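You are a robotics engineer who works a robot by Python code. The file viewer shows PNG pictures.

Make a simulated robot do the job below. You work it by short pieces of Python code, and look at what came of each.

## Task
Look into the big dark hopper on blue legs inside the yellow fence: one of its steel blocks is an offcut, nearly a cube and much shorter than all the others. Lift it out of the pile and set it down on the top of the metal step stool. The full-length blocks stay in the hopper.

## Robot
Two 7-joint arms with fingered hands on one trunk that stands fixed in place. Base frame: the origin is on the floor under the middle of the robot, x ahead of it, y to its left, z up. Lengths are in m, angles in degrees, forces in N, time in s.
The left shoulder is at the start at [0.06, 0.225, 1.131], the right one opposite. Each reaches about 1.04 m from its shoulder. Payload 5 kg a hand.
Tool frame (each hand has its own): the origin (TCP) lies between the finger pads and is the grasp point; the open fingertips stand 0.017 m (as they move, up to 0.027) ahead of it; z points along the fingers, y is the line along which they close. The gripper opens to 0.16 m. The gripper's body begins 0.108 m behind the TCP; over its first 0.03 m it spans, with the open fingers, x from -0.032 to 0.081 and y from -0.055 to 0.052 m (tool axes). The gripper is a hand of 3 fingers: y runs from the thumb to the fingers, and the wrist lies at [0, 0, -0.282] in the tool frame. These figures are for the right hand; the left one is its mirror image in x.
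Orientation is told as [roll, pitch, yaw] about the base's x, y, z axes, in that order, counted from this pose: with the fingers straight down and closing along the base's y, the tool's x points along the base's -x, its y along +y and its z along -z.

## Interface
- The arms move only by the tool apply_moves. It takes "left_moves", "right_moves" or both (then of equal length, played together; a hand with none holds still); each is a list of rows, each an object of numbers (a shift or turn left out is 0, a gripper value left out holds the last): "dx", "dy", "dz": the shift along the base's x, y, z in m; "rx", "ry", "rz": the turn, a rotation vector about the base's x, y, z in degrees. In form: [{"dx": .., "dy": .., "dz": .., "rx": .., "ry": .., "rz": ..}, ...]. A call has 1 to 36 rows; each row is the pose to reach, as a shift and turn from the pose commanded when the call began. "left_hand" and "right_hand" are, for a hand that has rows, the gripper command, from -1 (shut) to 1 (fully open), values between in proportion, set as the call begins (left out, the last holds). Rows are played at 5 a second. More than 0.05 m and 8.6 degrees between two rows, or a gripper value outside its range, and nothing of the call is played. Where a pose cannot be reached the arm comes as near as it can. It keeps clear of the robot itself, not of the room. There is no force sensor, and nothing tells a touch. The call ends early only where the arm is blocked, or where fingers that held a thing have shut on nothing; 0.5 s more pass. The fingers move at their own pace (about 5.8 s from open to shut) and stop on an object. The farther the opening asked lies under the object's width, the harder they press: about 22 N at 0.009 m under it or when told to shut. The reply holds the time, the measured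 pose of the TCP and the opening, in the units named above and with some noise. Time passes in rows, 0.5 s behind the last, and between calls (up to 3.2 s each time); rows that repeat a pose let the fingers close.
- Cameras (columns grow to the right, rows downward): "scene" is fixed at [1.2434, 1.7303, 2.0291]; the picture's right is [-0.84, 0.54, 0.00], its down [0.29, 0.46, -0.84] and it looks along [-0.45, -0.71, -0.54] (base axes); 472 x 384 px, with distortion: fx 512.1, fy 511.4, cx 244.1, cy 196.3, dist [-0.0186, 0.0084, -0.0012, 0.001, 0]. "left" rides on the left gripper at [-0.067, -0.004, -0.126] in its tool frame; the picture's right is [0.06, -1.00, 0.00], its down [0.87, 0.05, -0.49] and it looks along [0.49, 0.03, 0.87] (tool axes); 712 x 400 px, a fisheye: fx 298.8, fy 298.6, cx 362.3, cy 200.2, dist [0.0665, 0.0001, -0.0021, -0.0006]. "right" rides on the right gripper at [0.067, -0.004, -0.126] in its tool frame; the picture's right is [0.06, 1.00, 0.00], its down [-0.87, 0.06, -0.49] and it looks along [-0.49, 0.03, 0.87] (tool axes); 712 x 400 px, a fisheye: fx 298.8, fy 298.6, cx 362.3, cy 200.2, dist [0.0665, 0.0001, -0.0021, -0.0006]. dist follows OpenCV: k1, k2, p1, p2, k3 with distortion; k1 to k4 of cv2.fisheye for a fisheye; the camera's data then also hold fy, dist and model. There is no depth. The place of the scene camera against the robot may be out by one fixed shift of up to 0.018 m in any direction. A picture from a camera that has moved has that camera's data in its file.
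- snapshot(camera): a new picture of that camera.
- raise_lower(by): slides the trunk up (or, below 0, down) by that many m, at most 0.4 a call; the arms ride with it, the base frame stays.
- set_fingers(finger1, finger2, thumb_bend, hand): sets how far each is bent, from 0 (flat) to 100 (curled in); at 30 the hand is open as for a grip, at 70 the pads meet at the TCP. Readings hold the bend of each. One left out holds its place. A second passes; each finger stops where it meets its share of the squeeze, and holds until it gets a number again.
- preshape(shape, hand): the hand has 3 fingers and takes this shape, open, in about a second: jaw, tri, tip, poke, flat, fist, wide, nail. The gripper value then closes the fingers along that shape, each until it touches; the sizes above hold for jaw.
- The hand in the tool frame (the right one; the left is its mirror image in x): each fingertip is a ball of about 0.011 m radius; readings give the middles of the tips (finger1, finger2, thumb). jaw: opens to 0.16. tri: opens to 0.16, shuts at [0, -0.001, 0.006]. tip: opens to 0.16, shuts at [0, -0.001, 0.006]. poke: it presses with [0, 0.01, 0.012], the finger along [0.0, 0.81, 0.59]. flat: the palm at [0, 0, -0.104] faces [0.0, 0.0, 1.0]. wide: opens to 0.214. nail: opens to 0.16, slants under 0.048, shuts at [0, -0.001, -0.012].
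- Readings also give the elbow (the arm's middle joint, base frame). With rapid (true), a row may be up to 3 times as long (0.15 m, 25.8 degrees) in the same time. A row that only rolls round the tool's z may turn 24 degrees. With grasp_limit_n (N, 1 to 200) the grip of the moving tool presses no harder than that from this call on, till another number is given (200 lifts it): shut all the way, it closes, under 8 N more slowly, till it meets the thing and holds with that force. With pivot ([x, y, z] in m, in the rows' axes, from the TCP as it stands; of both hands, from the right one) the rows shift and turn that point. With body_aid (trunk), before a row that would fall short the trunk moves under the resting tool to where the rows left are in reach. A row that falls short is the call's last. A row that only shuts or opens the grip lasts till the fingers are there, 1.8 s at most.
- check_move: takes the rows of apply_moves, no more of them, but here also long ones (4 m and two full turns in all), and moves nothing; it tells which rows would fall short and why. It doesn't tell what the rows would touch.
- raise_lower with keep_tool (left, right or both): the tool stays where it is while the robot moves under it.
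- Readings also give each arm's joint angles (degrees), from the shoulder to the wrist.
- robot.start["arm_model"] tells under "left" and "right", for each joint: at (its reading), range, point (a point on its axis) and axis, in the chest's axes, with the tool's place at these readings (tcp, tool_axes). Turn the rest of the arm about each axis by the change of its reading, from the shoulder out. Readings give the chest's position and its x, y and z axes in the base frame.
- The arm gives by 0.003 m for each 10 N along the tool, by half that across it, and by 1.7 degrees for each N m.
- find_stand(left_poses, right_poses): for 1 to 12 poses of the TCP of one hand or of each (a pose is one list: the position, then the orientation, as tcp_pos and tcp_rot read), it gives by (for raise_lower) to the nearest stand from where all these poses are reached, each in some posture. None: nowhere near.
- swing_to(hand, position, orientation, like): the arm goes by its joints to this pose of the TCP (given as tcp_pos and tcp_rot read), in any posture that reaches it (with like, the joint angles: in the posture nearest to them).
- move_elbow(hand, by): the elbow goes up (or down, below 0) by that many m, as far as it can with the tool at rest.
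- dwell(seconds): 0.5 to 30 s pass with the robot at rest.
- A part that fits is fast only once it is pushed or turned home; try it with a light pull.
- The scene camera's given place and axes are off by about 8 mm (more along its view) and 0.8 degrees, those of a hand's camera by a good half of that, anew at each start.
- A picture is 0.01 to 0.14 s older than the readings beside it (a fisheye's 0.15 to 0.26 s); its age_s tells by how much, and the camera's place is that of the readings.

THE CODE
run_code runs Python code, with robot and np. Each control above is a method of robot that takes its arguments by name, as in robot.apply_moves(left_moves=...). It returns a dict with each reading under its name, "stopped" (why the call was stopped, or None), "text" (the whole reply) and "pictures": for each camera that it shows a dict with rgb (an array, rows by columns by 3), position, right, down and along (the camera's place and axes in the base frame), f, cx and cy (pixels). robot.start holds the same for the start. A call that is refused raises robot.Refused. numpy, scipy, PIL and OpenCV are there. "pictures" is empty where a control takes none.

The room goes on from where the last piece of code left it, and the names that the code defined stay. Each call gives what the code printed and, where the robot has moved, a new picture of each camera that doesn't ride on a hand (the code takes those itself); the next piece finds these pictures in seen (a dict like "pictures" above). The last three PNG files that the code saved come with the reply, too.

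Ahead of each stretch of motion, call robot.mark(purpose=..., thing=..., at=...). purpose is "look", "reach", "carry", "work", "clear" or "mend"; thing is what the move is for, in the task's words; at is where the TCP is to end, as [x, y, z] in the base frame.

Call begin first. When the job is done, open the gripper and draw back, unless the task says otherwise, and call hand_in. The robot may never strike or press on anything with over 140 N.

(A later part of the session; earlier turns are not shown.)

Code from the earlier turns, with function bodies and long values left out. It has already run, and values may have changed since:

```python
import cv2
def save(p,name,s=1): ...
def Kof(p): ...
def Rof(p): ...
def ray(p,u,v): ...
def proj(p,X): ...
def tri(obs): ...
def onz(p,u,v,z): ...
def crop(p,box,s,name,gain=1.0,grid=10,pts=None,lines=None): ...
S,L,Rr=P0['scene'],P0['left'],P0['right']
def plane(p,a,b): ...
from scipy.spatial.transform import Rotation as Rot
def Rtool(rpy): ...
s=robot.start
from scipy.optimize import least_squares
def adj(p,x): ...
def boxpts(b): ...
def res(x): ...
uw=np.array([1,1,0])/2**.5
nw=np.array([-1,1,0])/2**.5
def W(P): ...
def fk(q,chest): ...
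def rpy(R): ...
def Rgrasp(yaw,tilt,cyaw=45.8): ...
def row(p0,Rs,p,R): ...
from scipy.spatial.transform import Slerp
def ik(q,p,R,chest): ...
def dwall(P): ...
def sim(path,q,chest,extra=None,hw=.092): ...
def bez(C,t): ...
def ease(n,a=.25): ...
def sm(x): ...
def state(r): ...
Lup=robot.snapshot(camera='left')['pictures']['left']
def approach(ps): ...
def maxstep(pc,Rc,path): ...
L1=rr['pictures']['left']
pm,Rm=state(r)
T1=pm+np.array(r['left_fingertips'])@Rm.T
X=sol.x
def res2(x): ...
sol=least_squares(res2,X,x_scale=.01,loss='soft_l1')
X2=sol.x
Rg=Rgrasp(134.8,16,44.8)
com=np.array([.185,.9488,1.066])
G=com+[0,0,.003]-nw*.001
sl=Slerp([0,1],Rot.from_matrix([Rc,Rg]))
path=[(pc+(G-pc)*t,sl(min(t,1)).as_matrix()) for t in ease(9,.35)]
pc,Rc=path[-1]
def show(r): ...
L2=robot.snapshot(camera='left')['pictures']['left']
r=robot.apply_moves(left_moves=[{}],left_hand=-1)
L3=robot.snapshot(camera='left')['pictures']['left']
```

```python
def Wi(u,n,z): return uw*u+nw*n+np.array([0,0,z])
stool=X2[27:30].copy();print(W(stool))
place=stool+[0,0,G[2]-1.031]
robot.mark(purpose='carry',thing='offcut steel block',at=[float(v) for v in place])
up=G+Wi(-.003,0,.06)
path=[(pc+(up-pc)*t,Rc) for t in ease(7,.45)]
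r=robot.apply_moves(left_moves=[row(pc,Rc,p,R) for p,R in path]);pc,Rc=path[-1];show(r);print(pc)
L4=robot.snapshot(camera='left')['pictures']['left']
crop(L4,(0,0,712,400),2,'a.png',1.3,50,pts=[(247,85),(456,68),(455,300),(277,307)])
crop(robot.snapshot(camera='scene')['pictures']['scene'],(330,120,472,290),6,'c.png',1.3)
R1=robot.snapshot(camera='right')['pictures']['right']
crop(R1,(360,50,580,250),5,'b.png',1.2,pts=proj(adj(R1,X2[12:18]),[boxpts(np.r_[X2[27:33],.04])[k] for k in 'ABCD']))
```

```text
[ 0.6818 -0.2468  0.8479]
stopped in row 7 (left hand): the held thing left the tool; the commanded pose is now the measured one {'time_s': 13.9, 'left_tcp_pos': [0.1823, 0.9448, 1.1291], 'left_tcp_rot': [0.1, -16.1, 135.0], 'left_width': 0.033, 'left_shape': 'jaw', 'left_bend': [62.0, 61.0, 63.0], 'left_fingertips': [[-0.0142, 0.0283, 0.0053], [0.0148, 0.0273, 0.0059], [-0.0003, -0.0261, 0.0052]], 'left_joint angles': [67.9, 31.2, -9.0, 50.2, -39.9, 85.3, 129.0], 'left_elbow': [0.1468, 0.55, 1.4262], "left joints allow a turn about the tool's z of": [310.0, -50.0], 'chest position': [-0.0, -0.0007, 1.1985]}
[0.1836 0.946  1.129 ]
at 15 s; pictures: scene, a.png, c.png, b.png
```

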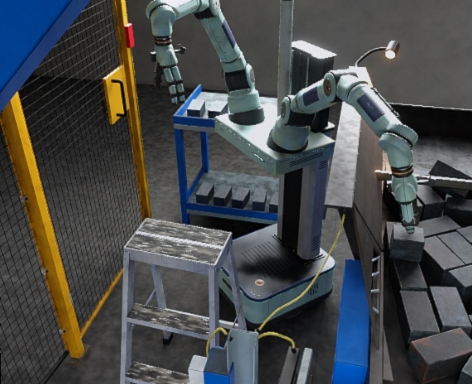

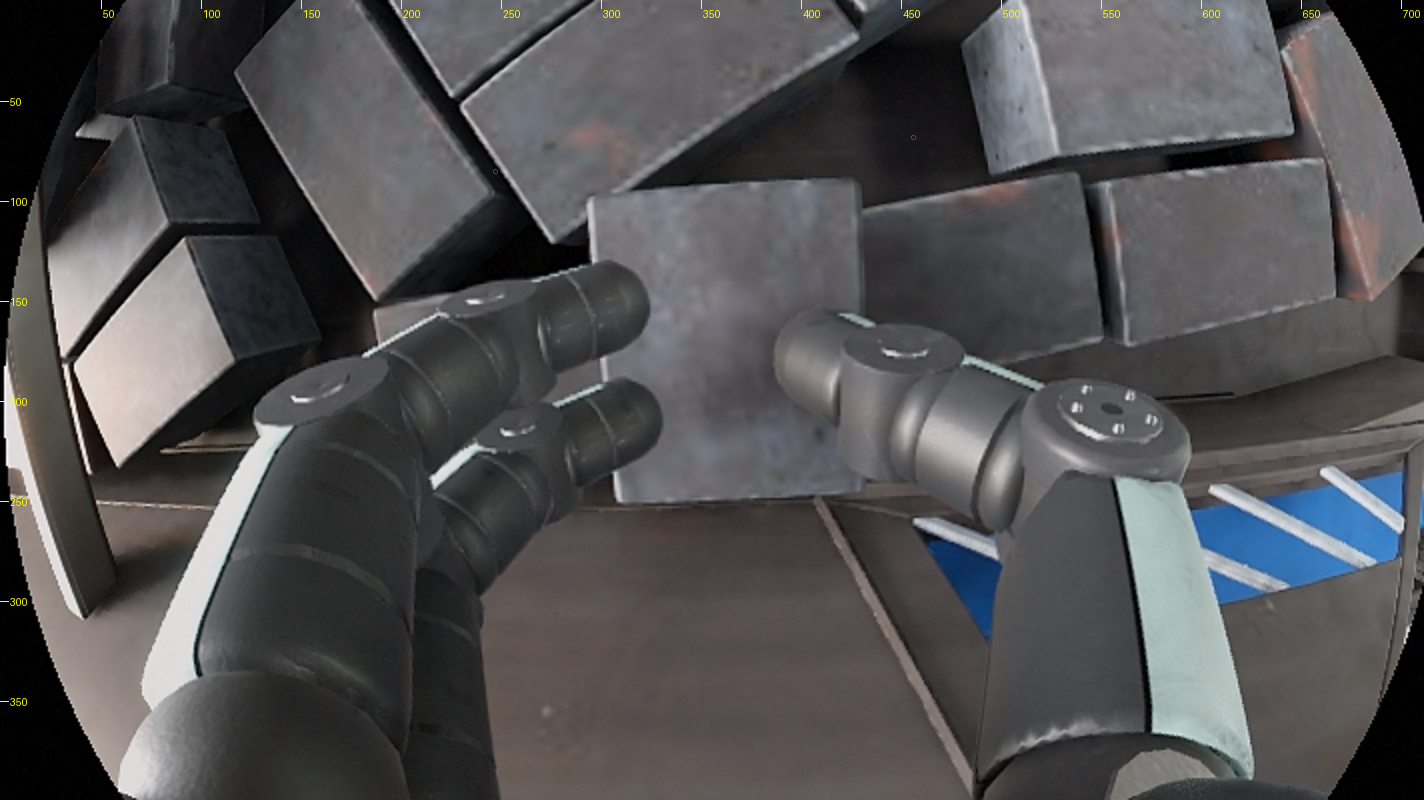

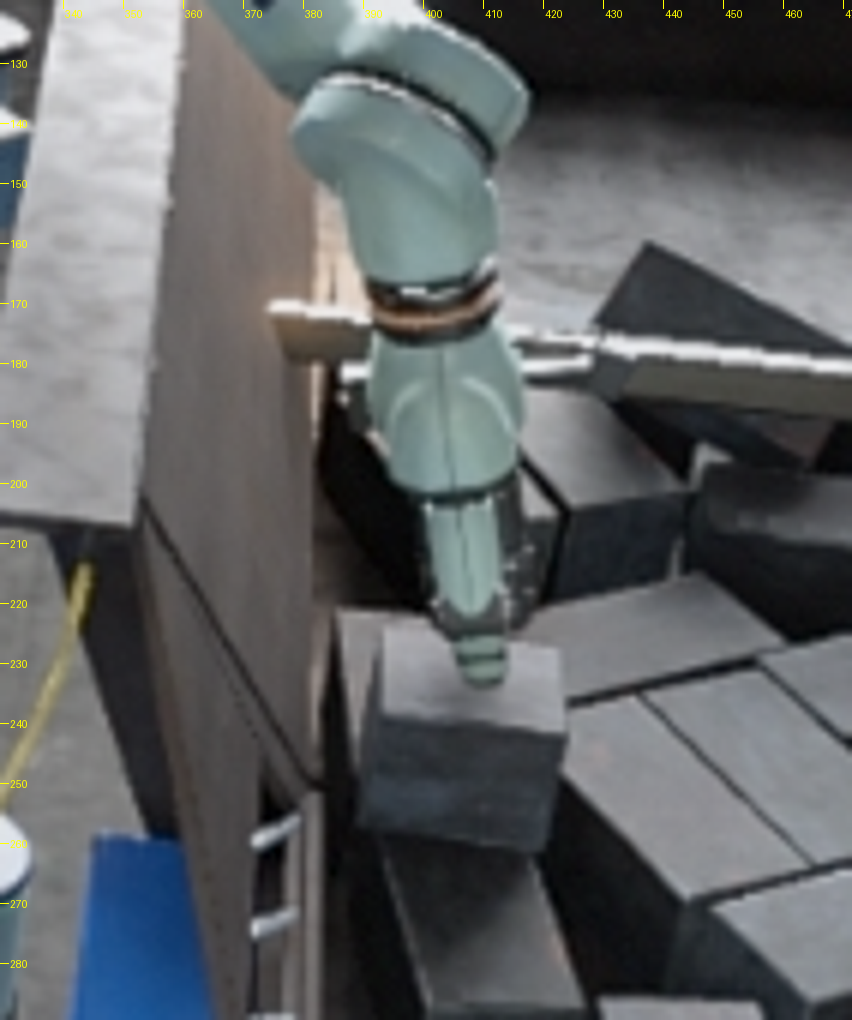

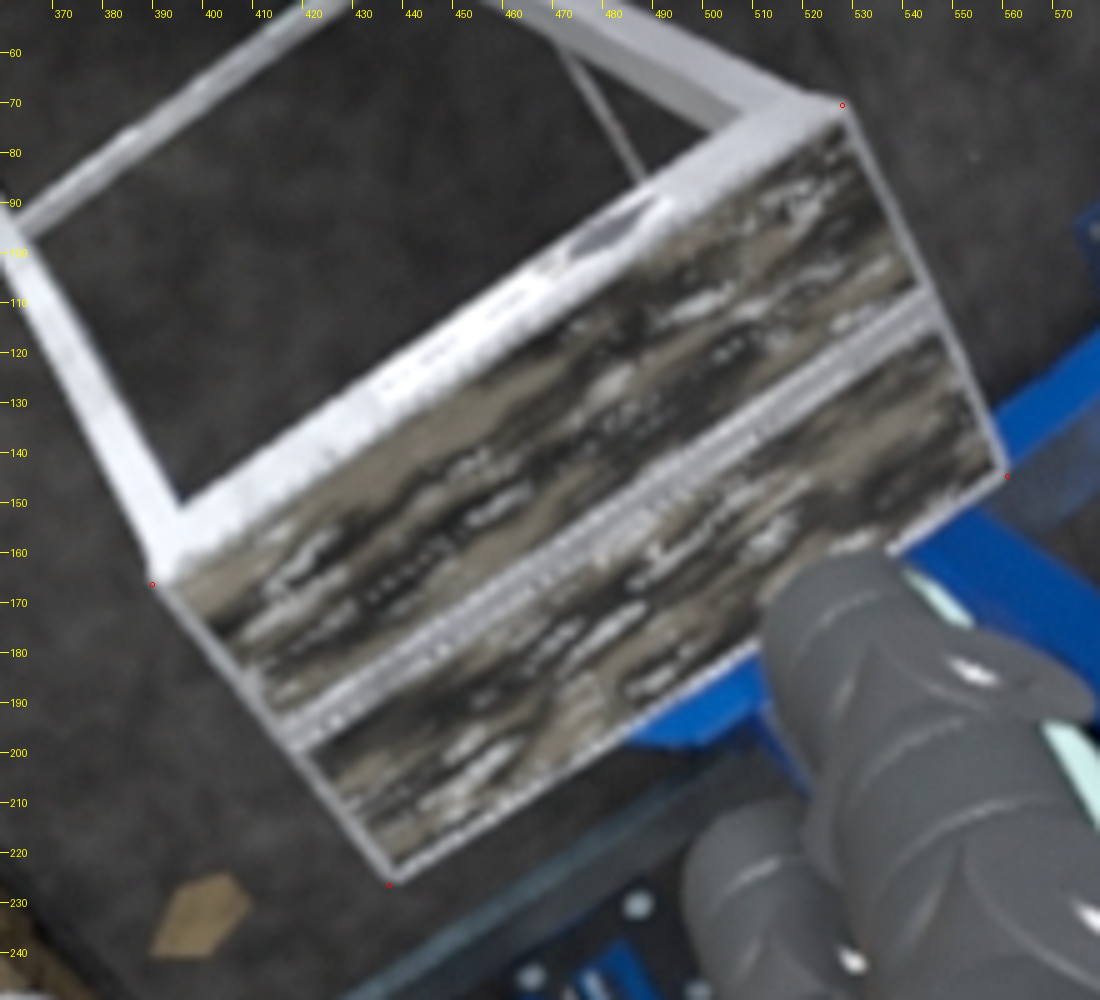

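```python
print(r['text'])
S5=robot.snapshot(camera='scene')['pictures']['scene']
L5=robot.snapshot(camera='left')['pictures']['left']
a=cv2.cvtColor(S['rgb'],cv2.COLOR_RGB2GRAY).astype(np.float32);b=cv2.cvtColor(S5['rgb'],cv2.COLOR_RGB2GRAY).astype(np.float32)
M=np.eye(2,3,dtype=np.float32)
print(cv2.findTransformECC(a[236:264,386:428].copy(),b[236:264,386:428].copy(),M,cv2.MOTION_TRANSLATION))
crop(L5,(0,0,712,400),2,'a.png',1.5,50,pts=proj(adj(L5,X2[6:12]),list(boxpts(X2[18:27]).values())))
crop(L2,(60,110,330,400),4,'b.png',1.8,20)
crop(L2,(440,110,680,400),4,'c.png',1.8,20)
```

```text
time_s: 13.9
left_tcp_pos: [0.1823, 0.9448, 1.1291]
left_tcp_rot: [0.1, -16.1, 135.0]
left_width: 0.033
left_shape: jaw
left_bend: [62.0, 61.0, 63.0]
left_fingertips: [[-0.0142, 0.0283, 0.0053], [0.0148, 0.0273, 0.0059], [-0.0003, -0.0261, 0.0052]]
left_joint angles: [67.9, 31.2, -9.0, 50.2, -39.9, 85.3, 129.0]
left_elbow: [0.1468, 0.55, 1.4262]
right_tcp_pos: [0.5303, 0.0316, 1.3152]
right_tcp_rot: [0.1, 0.0, 0.2]
right_width: 0.1598
right_shape: jaw
right_bend: [30.0, 30.0, 30.0]
right_fingertips: [[0.0149, 0.0903, 0.0065], [-0.0156, 0.0906, 0.0071], [0.0005, -0.0928, 0.0046]]
right_joint angles: [-42.6, 32.8, -6.6, 68.9, -48.1, 110.5, -87.9]
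right_elbow: [0.2437, -0.1772, 1.5547]
left joints allow a turn about the tool's z of: [310.0, -50.0]
trunk travel left (down, up): [-0.588, 0.002]
chest position: [-0.0, -0.0007, 1.1985]
chest axes: [[1.0, 0.0, 0.0001], [0.0, 1.0, 0.0003], [-0.0001, -0.0003, 1.0]]
stopped in row 7 (left hand): the held thing left the tool; the commanded pose is now the measured one
(0.9660582919083542, array([[ 1.    ,  0.    , -0.2118],
       [ 0.    ,  1.    , -0.1542]], dtype=float32))
at 15 s; pictures: a.png, b.png, c.png
```

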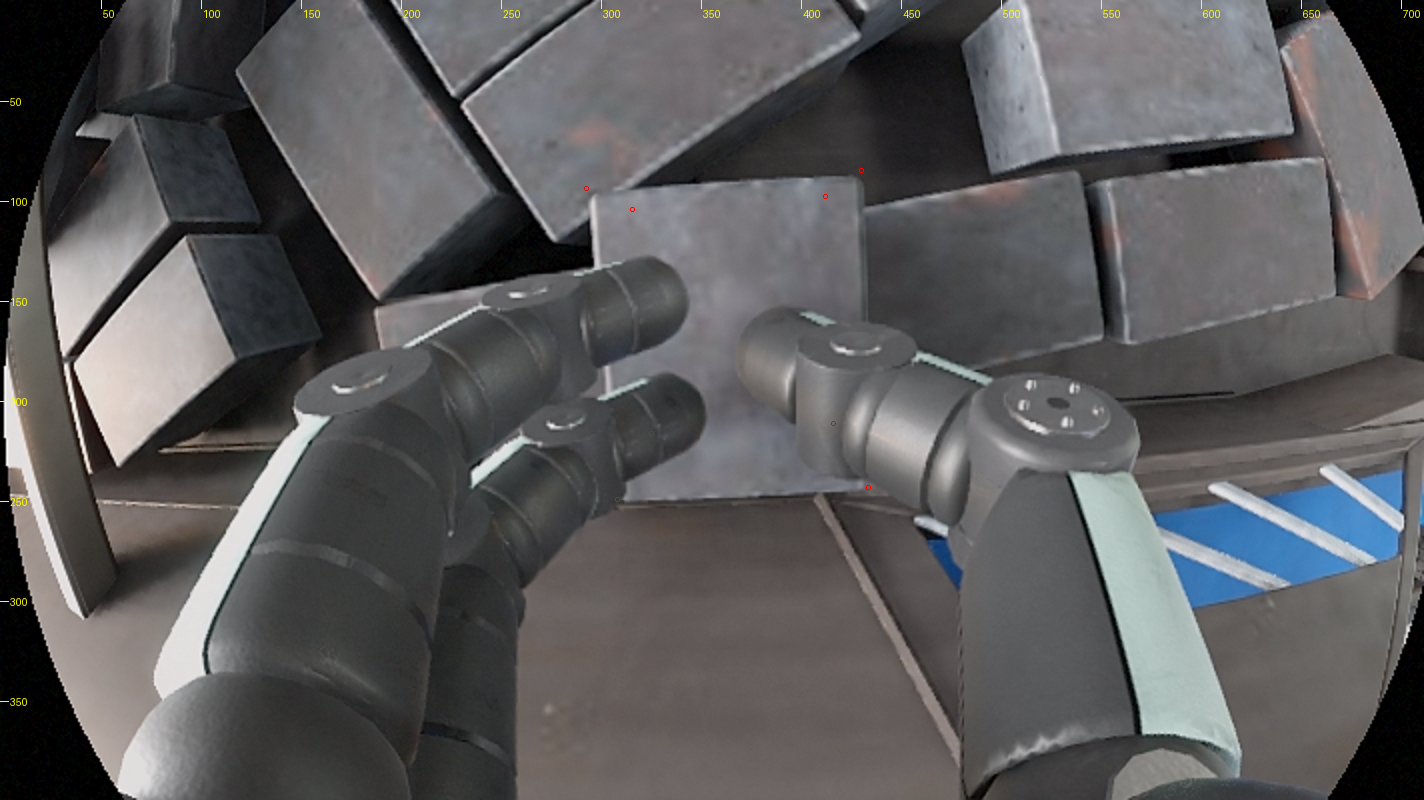

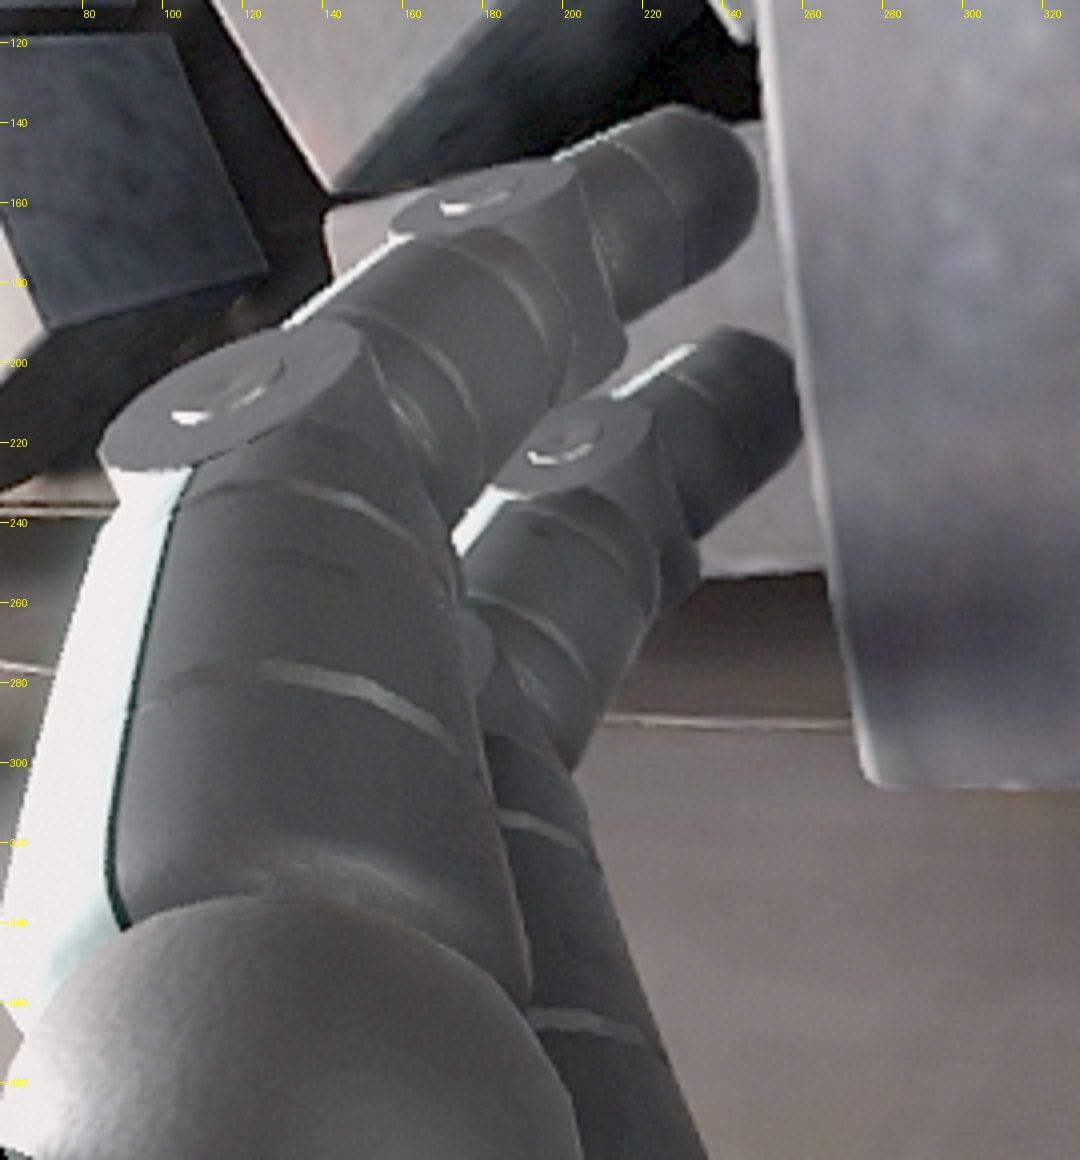

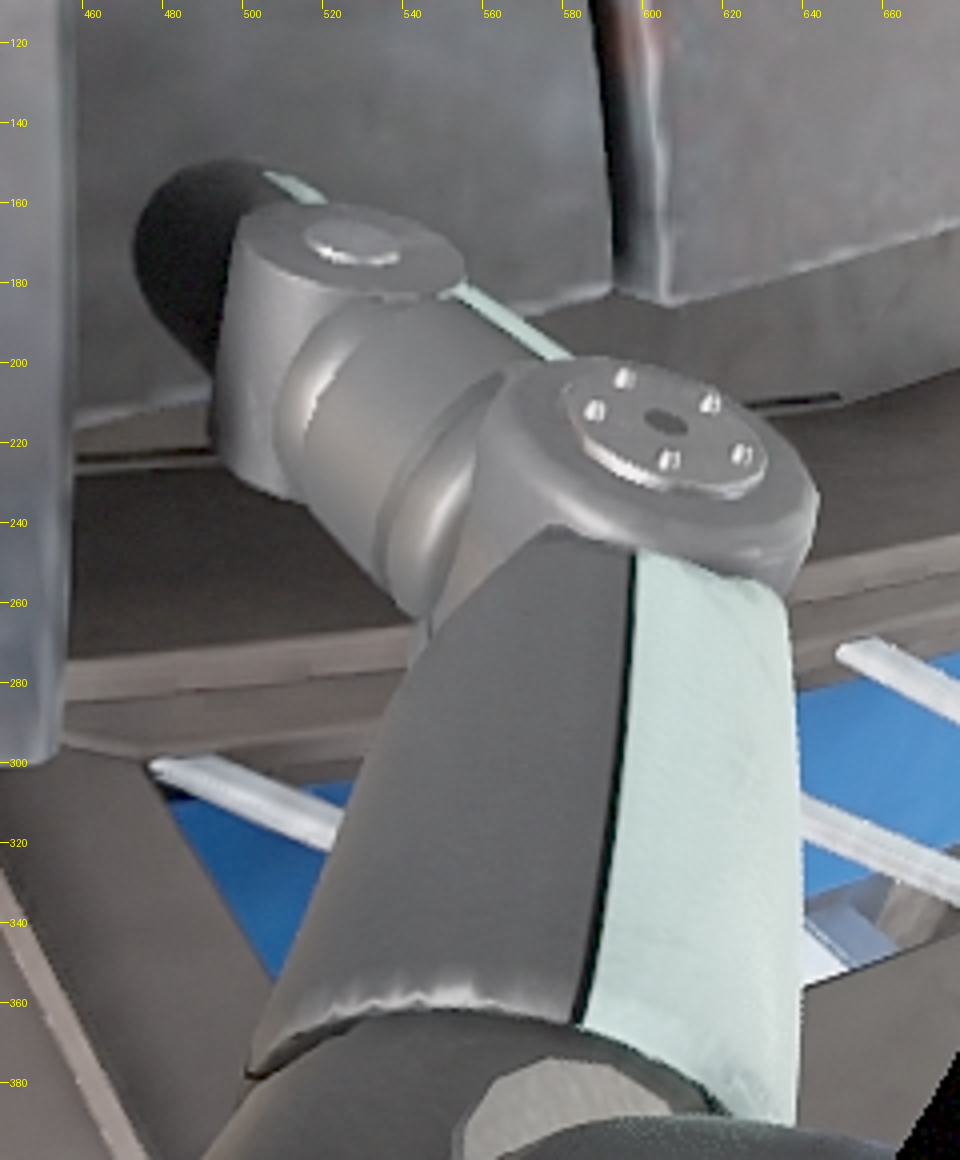

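```python
camT=dict(L);Rs0=Rtool(s['left_tcp_rot'])
camT['position']=np.array([-.067,-.004,-.126])
for k in('right','down','along'):camT[k]=np.array(L[k])@Rs0
camT=adj(camT,X2[6:12])
def onx(u,v,x):
    o,d=ray(camT,u,v);return o+d*(x-o[0])/d[0]
for nm,a,b,c_,d_ in [(.16,(158,163),(120.5,204),(565,168),(588.5,210.5)),(.107,(179.5,158),(116,206),(527.5,170),(606,215)),(.069,(207.5,153),(133,199),(492.5,171),(587.5,211)),(0,(265.5,144),(180,186),(428,169.5),(529,201))]:
    print(nm,'f DIP',onx(*a,-.0275)[1:],'PIP',onx(*b,-.029)[1:],'th DIP',onx(*c_,-.0135)[1:],'PIP',onx(*d_,-.0175)[1:])
L1a=adj(L1,X2[6:12]);Sa=adj(S,X2[:6]);Lua=adj(Lup,X2[6:12])
print('left support',[W(onz(L1a,*uv,1.031)) for uv in [(211,120),(306,104),(311,178),(221,186)]])
print('right support',[W(onz(L1a,*uv,1.031)) for uv in [(406,83),(503,67),(514,137),(408,157)]])
print('far block',[W(onz(L1a,*uv,1.031)) for uv in [(251,38),(288,94),(411,13)]])
print('left far block',[W(onz(L1a,*uv,1.031)) for uv in [(213,116),(264,73),(153,22)]])
print({k:W(v) for k,v in boxpts(X2[18:27]).items()})
for a,b in [((385.5,221),(221,186)),((409,222.5),(211,120)),((427,287.5),(503,67)),((401,287),(514,137)),((444,269.5),(411,13))]:
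    P_,e=tri([(Sa,*a),(L1a,*b)]);print(W(P_),e)
```

```text
0.16 f DIP [ 0.0763 -0.0274] PIP [ 0.063  -0.0644] th DIP [-0.0853 -0.0262] PIP [-0.0684 -0.0634]
0.107 f DIP [ 0.0669 -0.0247] PIP [ 0.064  -0.0654] th DIP [-0.0676 -0.0267] PIP [-0.0727 -0.0664]
0.069 f DIP [ 0.0545 -0.023 ] PIP [ 0.0599 -0.0618] th DIP [-0.0531 -0.0263] PIP [-0.0679 -0.0636]
0 f DIP [ 0.0309 -0.0201] PIP [ 0.046  -0.0559] th DIP [-0.0291 -0.0221] PIP [-0.0524 -0.056 ]
left support [array([0.6444, 0.5593, 1.031 ]), array([0.7497, 0.564 , 1.031 ]), array([0.749 , 0.4902, 1.031 ]), array([0.6474, 0.4878, 1.031 ])]
right support [array([0.8478, 0.5784, 1.031 ]), array([0.9479, 0.595 , 1.031 ]), array([0.9583, 0.5238, 1.031 ]), array([0.8467, 0.5062, 1.031 ])]
far block [array([0.6961, 0.6388, 1.031 ]), array([0.7321, 0.5757, 1.031 ]), array([0.8571, 0.6492, 1.031 ])]
left far block [array([0.6473, 0.5632, 1.031 ]), array([0.7084, 0.6   , 1.031 ]), array([0.5713, 0.6858, 1.031 ])]
{'A': array([0.7648, 0.4951, 1.1015]), "A'": array([0.7643, 0.4955, 1.0317]), 'B': array([0.7657, 0.5842, 1.102 ]), "B'": array([0.7652, 0.5846, 1.0323]), 'C': array([0.8395, 0.5835, 1.1015]), "C'": array([0.839 , 0.5839, 1.0317]), 'D': array([0.8386, 0.4944, 1.1009]), "D'": array([0.8381, 0.4948, 1.0312])}
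[0.6418 0.4853 1.0221] [0.0010999931847849285, 0.0010999931847849463]
[0.6437 0.5592 1.0298] [0.00016008538792042207, 0.00016008538792039762]
[0.9499 0.5972 1.0272] [0.0012783524353506064, 0.0012783524353504258]
[0.9614 0.5256 1.0254] [0.0020095992884380264, 0.002009599288438108]
[0.8579 0.6518 1.0257] [0.0004950630899315713, 0.000495063089931447]
at 15 s; pictures: none, as the robot has not moved
```

```python
from scipy.ndimage import map_coordinates
def edgepts(p,B,k1,k2,rng=7,ts=np.linspace(.12,.88,14)):
    g=cv2.GaussianBlur(p['rgb'].astype(np.float32).mean(2),(0,0),.7);out=[]
    cen=proj(p,[(B['A']+B['C'])/2])[0]
    for t in ts:
        a,b=proj(p,[B[k1]+(B[k2]-B[k1])*t,B[k1]+(B[k2]-B[k1])*(t+.01)]);d=(b-a)/np.linalg.norm(b-a);n=np.array([d[1],-d[0]])
        if n@(a-cen)<0:n=-n
        ss=np.arange(-rng,rng+.01,.25)
        v=np.mean([map_coordinates(g,(a+d*j+ss[:,None]*n).T[::-1],order=1) for j in(-2,-1,0,1,2)],0)
        gr=np.abs(np.gradient(v));out.append(a+n*ss[gr.argmax()])
    return np.array(out)
B=boxpts(X2[18:27]);E=[('A','B'),('B','C'),('C','D'),('D','A')]
views=[adj(p,X2[6:12]) for p in(L1,L2)]
EP=[[edgepts(p,B,*e) for e in E] for p in views]
for z in (1.094,1.098,1.102):
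  for p,ep in zip(views,EP):
    w=[np.median([W(onz(p,*uv,z)) for uv in e],0) for e in ep]
    print(z,'u',round(w[0][0],4),round(w[2][0],4),'w',round(w[2][0]-w[0][0],4),'n',round(w[3][1],4),round(w[1][1],4),'l',round(w[1][1]-w[3][1],4))
crop(L2,(220,50,480,320),4,'a.png',1.4,20,pts=np.vstack(EP[1]))
crop(L1,(290,50,425,200),6,'b.png',1.4,20,pts=np.vstack(EP[0]))
```

```text
1.094 u 0.7635 0.8385 w 0.0751 n 0.4934 0.5854 l 0.092
1.094 u 0.7631 0.8408 w 0.0778 n 0.4899 0.5854 l 0.0955
1.098 u 0.7643 0.8381 w 0.0738 n 0.4941 0.5845 l 0.0904
1.098 u 0.7648 0.8398 w 0.075 n 0.4925 0.5846 l 0.0921
1.102 u 0.7652 0.8377 w 0.0724 n 0.4948 0.5836 l 0.0888
1.102 u 0.7665 0.8387 w 0.0722 n 0.4951 0.5838 l 0.0886
at 15 s; pictures: a.png, b.png
```

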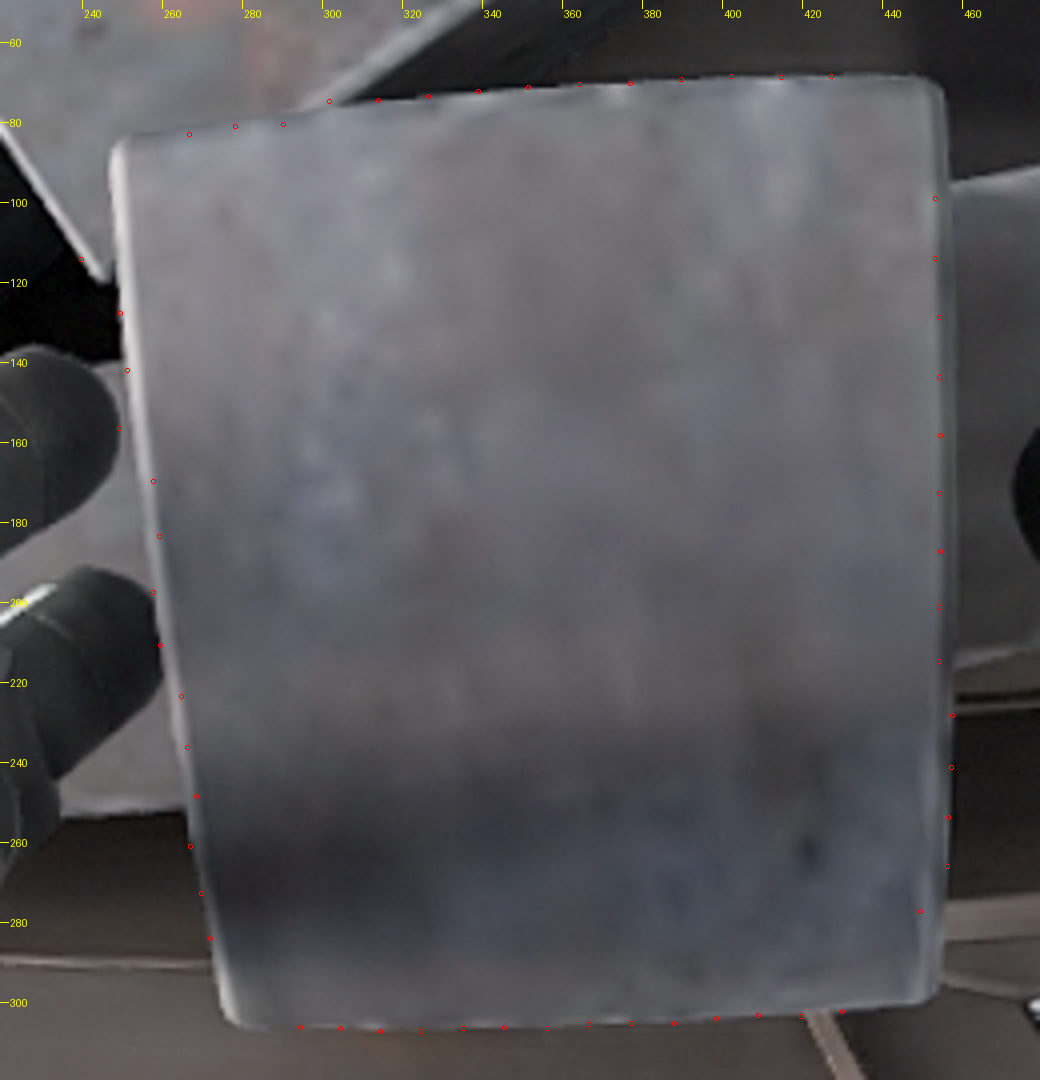

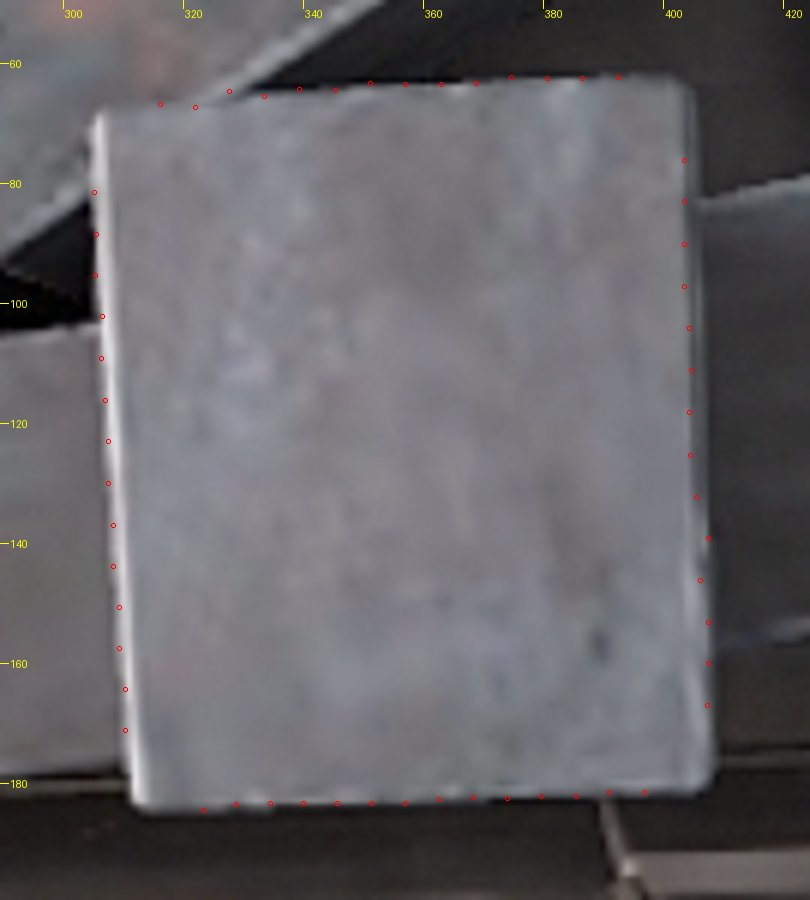

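```python
CY=44.5
ub=np.array([np.cos(np.radians(CY)),np.sin(np.radians(CY)),0]);nb=np.cross([0,0,1],ub)
def Rn(a): return Rot.from_rotvec(-nb*np.radians(a)).as_matrix()
L5a=adj(L5,X2[6:12])
print([W(onz(L5a,*uv,1.1017)) for uv in [(294.5,98),(431,87.5),(434,245),(309,250.5)]])
cen=Wi(.802,.539,1.030)
Rg2=Rn(7)@Rgrasp(90+CY,8,CY)
G2=cen+[0,0,.028]-Rg2[:,2]*.0057
piv=cen-ub*.0355
corn=np.array([Rg2.T@(cen+ub*i*.0365+nb*j*.0445+[0,0,k*.073]-G2) for i in(-1,1) for j in(-1,1) for k in(0,1)])
def rolled(a,lift=0,shift=0): return piv+Rn(a)@(G2-piv)+np.array([0,0,lift])+ub*shift,Rn(a)@Rg2
pc,Rc=state(r);ch1=np.array([0,0,1.199])
pre2=G2+[0,0,.075]-ub*.002
q=sim([(pre2,Rg2),(G2,Rg2)]+[rolled(a,l) for a,l in[(10,.005),(20,.007),(30,.01),(40,.02),(50,.04),(55,.06)]],r['left_joint angles'],ch1,corn,hw=.05)
print(G2,rpy(Rg2))
```

```text
[array([0.7664, 0.5819, 1.1017]), array([0.8398, 0.582 , 1.1017]), array([0.8387, 0.4935, 1.1017]), array([0.7652, 0.4945, 1.1017])]
[0.185 0.946 1.139] [ 75.  29.  -4.  51. -29.  83. 124.] e0.000 elb [0.12 0.55 1.44] arm 0.088 hand 0.059 0.031
[0.186 0.947 1.064] [ 76.  31.  -3.  58. -26.  71. 129.] e0.000 elb [0.12 0.56 1.42] arm 0.082 hand 0.053 0.027
[0.181 0.943 1.074] [ 82.  24.   2.  73. -14.  53. 130.] e0.000 elb [0.09 0.53 1.46] arm 0.088 hand 0.053 0.027
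[0.176 0.938 1.08 ] [ 90.  19.   9.  84.   1.  37. 124.] e0.000 elb [0.06 0.51 1.49] arm 0.088 hand 0.053 0.027
[0.171 0.932 1.087] [107.  17.  24.  94.  25.  24. 106.] e0.000 elb [0.03 0.49 1.5 ] arm 0.087 hand 0.054 0.027
[0.165 0.926 1.098] [134.  20.  54. 102.  55.  14.  75.] e0.000 elb [-0.03  0.48  1.5 ] arm 0.087 hand 0.054 0.028
[0.159 0.92  1.118] [154.  41.  88. 108.  65.  -6.  59.] e0.000 elb [-0.16  0.47  1.43] arm 0.048 hand 0.054 0.028
[0.156 0.917 1.138] [157.  50.  96. 110.  60. -12.  60.] e0.000 elb [-0.21  0.46  1.39] arm 0.031 hand 0.054 0.028
[0.186  0.9472 1.0636] [ -7.0681  -7.94   135.4812]
at 15 s; pictures: none, as the robot has not moved
```

```python
cen=Wi(.8025,.5385,1.030)
Rg2=Rn(7)@Rgrasp(90+CY,0,CY)
G2=cen+[0,0,.028]-Rg2[:,2]*.0057
piv=cen-ub*.0355
corn=np.array([Rg2.T@(cen+ub*i*.0365+nb*j*.0445+[0,0,k*.073]-G2) for i in(-1,1) for j in(-1,1) for k in(0,1)])
pre2=G2+[0,0,.072]-ub*.002
sl=Slerp([0,1],Rot.from_matrix([Rc,Rg2]))
q=sim([(pc+(pre2-pc)*.5,sl(.5).as_matrix()),(pre2,Rg2),(G2,Rg2)]+[rolled(a,l) for a,l in[(10,.005),(20,.007),(30,.01),(40,.02),(50,.04)]],r['left_joint angles'],ch1,corn,hw=.05)
Rz=lambda a:Rot.from_euler('z',a,degrees=True).as_matrix()
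pA,RA=rolled(50,.04)
print(W(pA))
C_=[pA,pA+[0,0,.2],Wi(.76,.53,1.43),Wi(.74,.2,1.40),Wi(.70,-.15,1.40),Wi(.682,-.21,1.15),Wi(.682,-.21,.96)]
q=sim([(bez(C_,t),Rz(-92.3*sm(t/.9))@RA) for t in np.linspace(0,1,21)[1:]],q,ch1,corn,hw=.05)
```

```text
[0.184 0.946 1.132] [ 74.  32.  -5.  45. -33.  90. 121.] e0.000 elb [0.13 0.56 1.42] arm 0.082 hand 0.059 0.033
[0.185 0.946 1.136] [ 79.  35.  -2.  39. -27.  96. 114.] e0.000 elb [0.11 0.57 1.4 ] arm 0.069 hand 0.058 0.029
[0.186 0.948 1.064] [ 80.  36.  -1.  48. -23.  83. 119.] e0.000 elb [0.11 0.58 1.39] arm 0.065 hand 0.051 0.027
[0.182 0.943 1.074] [ 86.  28.   5.  65. -10.  64. 119.] e0.000 elb [0.08 0.55 1.44] arm 0.081 hand 0.051 0.027
[0.176 0.938 1.081] [ 95.  22.  11.  77.   6.  49. 112.] e0.000 elb [0.05 0.52 1.47] arm 0.087 hand 0.051 0.027
[0.171 0.933 1.087] [107.  20.  21.  88.  26.  38.  96.] e0.000 elb [0.02 0.51 1.49] arm 0.089 hand 0.052 0.027
[0.165 0.927 1.098] [122.  19.  35.  95.  50.  33.  72.] e0.000 elb [-0.01  0.49  1.49] arm 0.087 hand 0.052 0.027
[0.159 0.921 1.118] [134.  21.  45. 101.  71.  36.  47.] e0.000 elb [-0.04  0.48  1.5 ] arm 0.085 hand 0.052 0.027
[0.7636 0.5388 1.1183]
[0.16  0.92  1.175] [135.  15.  44.  99.  63.  42.  57.] e0.000 elb [-0.01  0.46  1.52] arm 0.098 hand 0.061 0.04
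[0.163 0.916 1.224] [136.  10.  43.  95.  55.  50.  63.] e0.000 elb [0.01 0.44 1.54] arm 0.106 hand 0.080 0.058
[0.171 0.906 1.266] [138.   8.  43.  91.  49.  58.  66.] e0.000 elb [0.02 0.43 1.54] arm 0.112 hand 0.089 0.066
[0.186 0.889 1.301] [139.   5.  43.  88.  44.  67.  66.] e0.000 elb [0.03 0.42 1.55] arm 0.116 hand 0.087 0.063
[0.206 0.864 1.328] [140.   3.  43.  86.  41.  75.  63.] e0.000 elb [0.04 0.41 1.56] arm 0.120 hand 0.074 0.051
[0.233 0.833 1.349] [140.   1.  43.  85.  38.  83.  60.] e0.000 elb [0.05 0.4  1.56] arm 0.125 hand 0.060 0.055
[0.265 0.794 1.363] [140.  -2.  44.  86.  36.  90.  55.] e0.000 elb [0.07 0.39 1.57] arm 0.129 hand 0.068 0.069
[0.302 0.75  1.37 ] [138.  -6.  44.  88.  34.  97.  50.] e0.000 elb [0.09 0.37 1.57] arm 0.135 hand 0.075 0.076
[0.342 0.701 1.371] [136.  -9.  45.  91.  33. 101.  45.] e0.000 elb [0.11 0.36 1.58] arm 0.140 hand 0.075 0.076
[0.385 0.65  1.365] [133. -12.  47.  95.  32. 103.  41.] e0.000 elb [0.12 0.34 1.58] arm 0.143 hand 0.088 0.089
[0.427 0.598 1.352] [130. -14.  51.  98.  32. 102.  40.] e0.000 elb [0.13 0.33 1.58] arm 0.146 hand 0.135 0.13
[0.469 0.546 1.333] [128. -14.  58. 101.  33.  98.  39.] e0.000 elb [0.13 0.32 1.58] arm 0.146 hand 0.176 0.168
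[0.507 0.498 1.307] [129. -12.  69. 103.  34.  90.  41.] e0.000 elb [0.13 0.33 1.58] arm 0.145 hand 0.203 0.217
[0.542 0.454 1.273] [143.  -8.  93. 105.  35.  81.  43.] e0.000 elb [0.13 0.36 1.57] arm 0.143 hand 0.241 0.269
[0.571 0.416 1.233] [156. -17. 105. 106.  41.  85.  34.] e0.000 elb [0.19 0.34 1.56] arm 0.150 hand 0.282 0.319
[0.595 0.384 1.187] [162. -24. 112. 108.  47.  86.  26.] e0.000 elb [0.24 0.33 1.55] arm 0.154 hand 0.321 0.366
[0.612 0.361 1.134] [167. -31. 118. 108.  52.  87.  19.] e0.000 elb [0.28 0.32 1.52] arm 0.155 hand 0.357 0.404
[0.624 0.345 1.078] [171. -37. 123. 109.  58.  86.  13.] e0.000 elb [0.32 0.32 1.49] arm 0.155 hand 0.389 0.441
[0.629 0.336 1.019] [176. -44. 127. 109.  64.  86.   6.] e0.000 elb [0.36 0.33 1.45] arm 0.155 hand 0.419 0.476
[0.631 0.334 0.96 ] [180. -50. 131. 108.  68.  87.   0.] e0.000 elb [0.38 0.34 1.41] arm 0.155 hand 0.447 0.509
at 15 s; pictures: none, as the robot has not moved
```

```python
La=adj(L,X2[6:12]);print('flange outer',[W(onz(La,*uv,1.243)) for uv in [(275,0),(450,148),(530,238)]])
prof=np.array([[.275,1.245],[.370,1.245],[.475,1.045],[.475,.9]])
Rg2=Rn(7)@Rgrasp(90+CY,2,CY)
G2=cen+[0,0,.028]-Rg2[:,2]*.0057
corn=np.array([Rg2.T@(cen+ub*i*.0365+nb*j*.0445+[0,0,k*.073]-G2) for i in(-1,1) for j in(-1,1) for k in(0,1)])
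pre2=G2+[0,0,.071]-ub*.001
sl=Slerp([0,1],Rot.from_matrix([Rc,Rg2]))
path=[(pc+(pre2-pc)*min(1,t*1.5),sl(min(t,1)).as_matrix()) for t in ease(19,.2)]+[(pre2+(G2-pre2)*t,Rg2) for t in ease(8,.4)]
q=sim(path[3::4]+path[-1:],r['left_joint angles'],ch1,hw=.065)
rows=[row(pc,Rc,p,R) for p,R in path]
ck=robot.check_move(left_moves=rows);print(ck['text'])
if 'every row is in reach' in ck['text']:
    robot.mark(purpose='mend',thing='offcut steel block',at=[float(v) for v in G2])
    r=robot.apply_moves(left_moves=rows,left_hand=0.3);pc,Rc=path[-1];show(r);print(G2,rpy(Rg2))
    L6=robot.snapshot(camera='left')['pictures']['left']
    crop(L6,(0,0,712,400),2,'a.png',1.3,50,pts=proj(adj(L6,X2[6:12]),G2+corn@Rg2.T))
    crop(robot.snapshot(camera='scene')['pictures']['scene'],(260,60,472,290),4,'c.png',1.3,20)
```

```text
flange outer [array([0.6952, 0.2863, 1.243 ]), array([0.5781, 0.286 , 1.243 ]), array([0.4869, 0.2891, 1.243 ])]
[0.183 0.945 1.13 ] [ 69.  31.  -8.  49. -38.  86. 127.] e0.000 elb [0.14 0.55 1.42] arm 0.098 hand 0.073 
[0.184 0.946 1.132] [ 72.  32.  -6.  47. -35.  88. 124.] e0.000 elb [0.13 0.55 1.42] arm 0.093 hand 0.072 
[0.186 0.947 1.135] [ 75.  32.  -4.  45. -31.  90. 120.] e0.000 elb [0.12 0.56 1.42] arm 0.088 hand 0.072 
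[0.186 0.947 1.135] [ 78.  33.  -3.  43. -28.  92. 117.] e0.000 elb [0.11 0.56 1.41] arm 0.083 hand 0.070 
[0.186 0.947 1.132] [ 78.  33.  -2.  43. -27.  92. 117.] e0.000 elb [0.11 0.57 1.41] arm 0.081 hand 0.069 
[0.186 0.947 1.084] [ 79.  34.  -1.  49. -24.  83. 120.] e0.000 elb [0.11 0.57 1.4 ] arm 0.078 hand 0.047 
[0.186 0.948 1.064] [ 79.  35.  -1.  51. -23.  80. 121.] e0.000 elb [0.11 0.57 1.4 ] arm 0.076 hand 0.044 
every row is in reach
left fingertips at the last pose, as now bent (base frame): [[0.166, 0.949, 1.055], [0.188, 0.929, 1.055], [0.195, 0.957, 1.059]]
None {'time_s': 20.8, 'left_tcp_pos': [0.1859, 0.9491, 1.0649], 'left_tcp_rot': [-7.0, -2.0, 134.8], 'left_width': 0.1001, 'left_shape': 'jaw', 'left_bend': [44.0, 44.0, 45.0], 'left_fingertips': [[-0.0147, 0.0621, 0.0059], [0.015, 0.0615, 0.0073], [-0.0007, -0.0636, 0.0046]], 'left_joint angles': [78.5, 34.8, -2.6, 51.1, -22.0, 79.8, 121.0], 'left_elbow': [0.1107, 0.5706, 1.3988], "left joints allow a turn about the tool's z of": [310.0, -60.0], 'chest position': [-0.0002, 0.0012, 1.2002]}
[0.1863 0.9476 1.0637] [ -7.0042  -1.9851 134.7438]
at 21 s; pictures: scene, a.png, c.png
```

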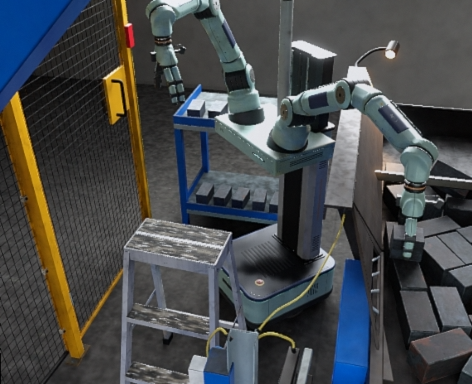

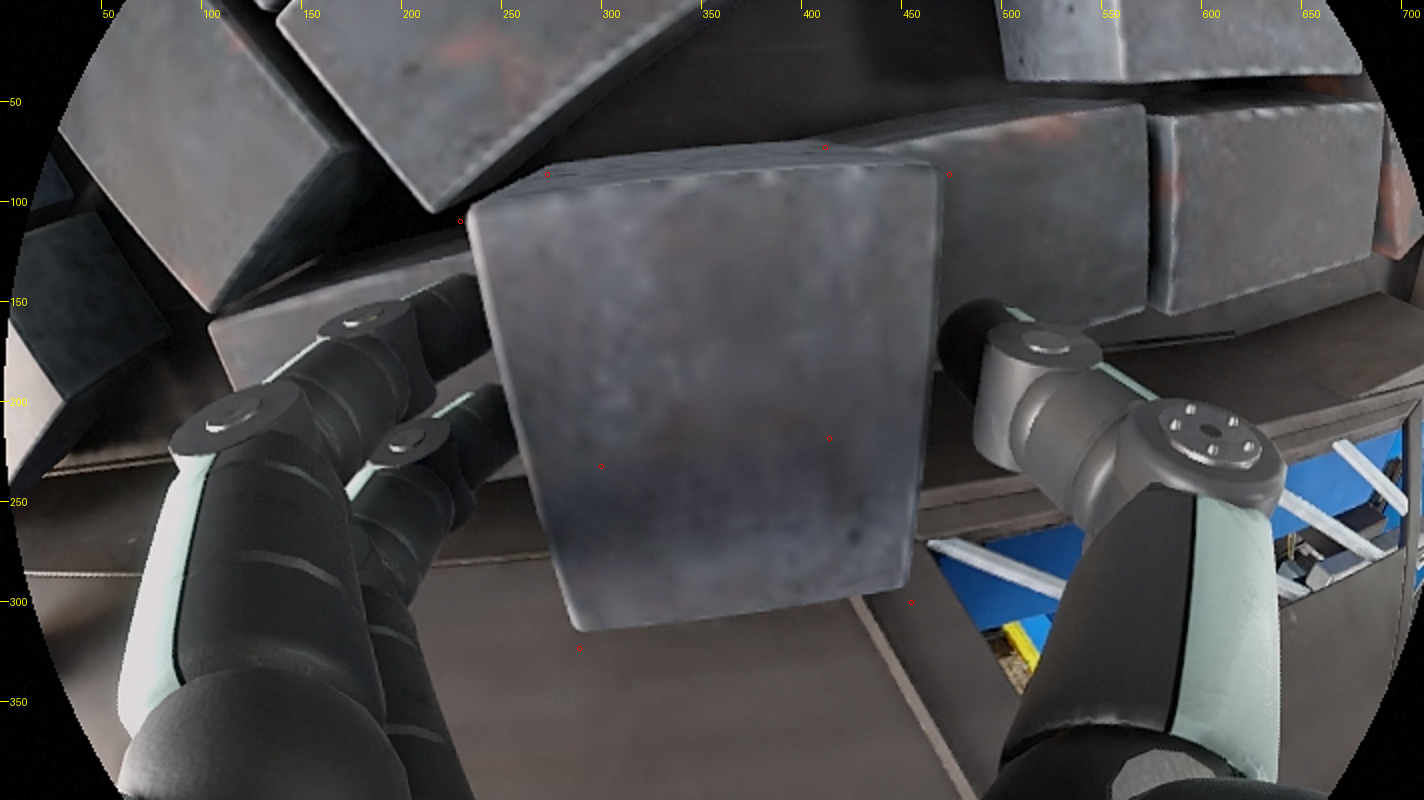

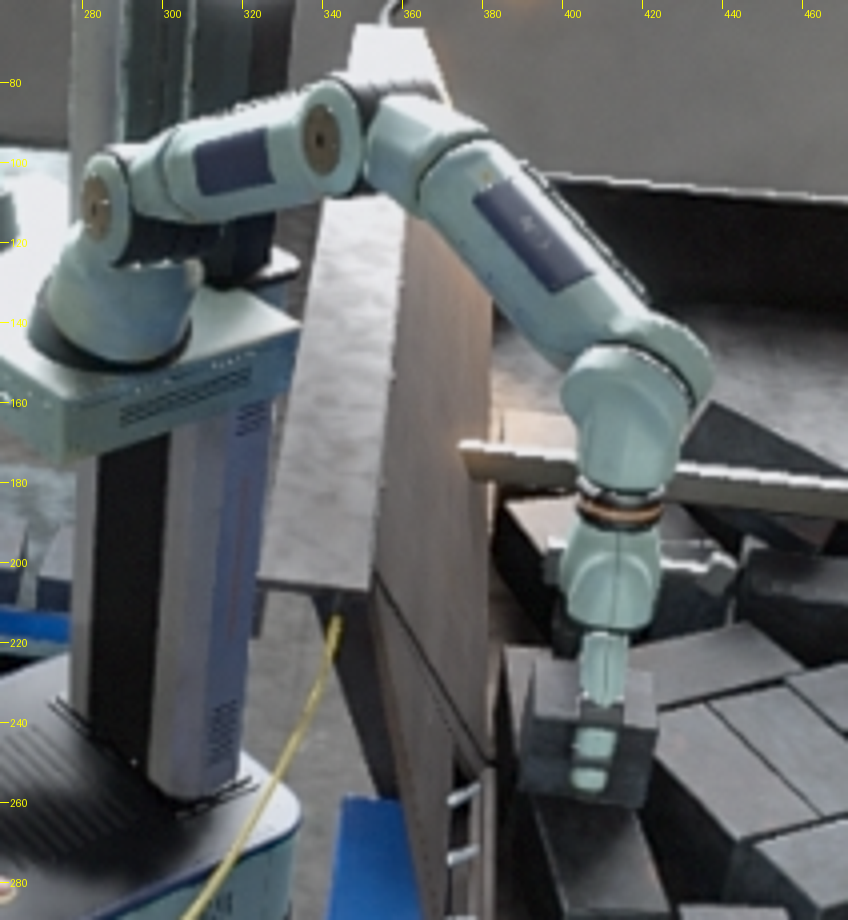

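```python
r=robot.apply_moves(left_moves=[{}],left_hand=-1,grasp_limit_n=60);show(r);rg=r
L7=robot.snapshot(camera='left')['pictures']['left']
crop(L7,(0,0,712,400),2,'a.png',1.3,50)
```

```text
None {'time_s': 23.3, 'left_tcp_pos': [0.1858, 0.9491, 1.0644], 'left_tcp_rot': [-6.9, -2.0, 134.8], 'left_width': 0.0699, 'left_shape': 'jaw', 'left_bend': [51.0, 51.0, 54.0], 'left_fingertips': [[-0.015, 0.0497, 0.0059], [0.0155, 0.0493, 0.0059], [0.0, -0.0428, 0.0047]], 'left_joint angles': [78.4, 34.9, -2.6, 50.9, -22.1, 80.0, 120.9], 'left_elbow': [0.113, 0.5708, 1.4014], "left joints allow a turn about the tool's z of": [310.0, -60.0], 'chest position': [-0.0002, 0.0013, 1.2002]}
at 23 s; pictures: scene, a.png
```

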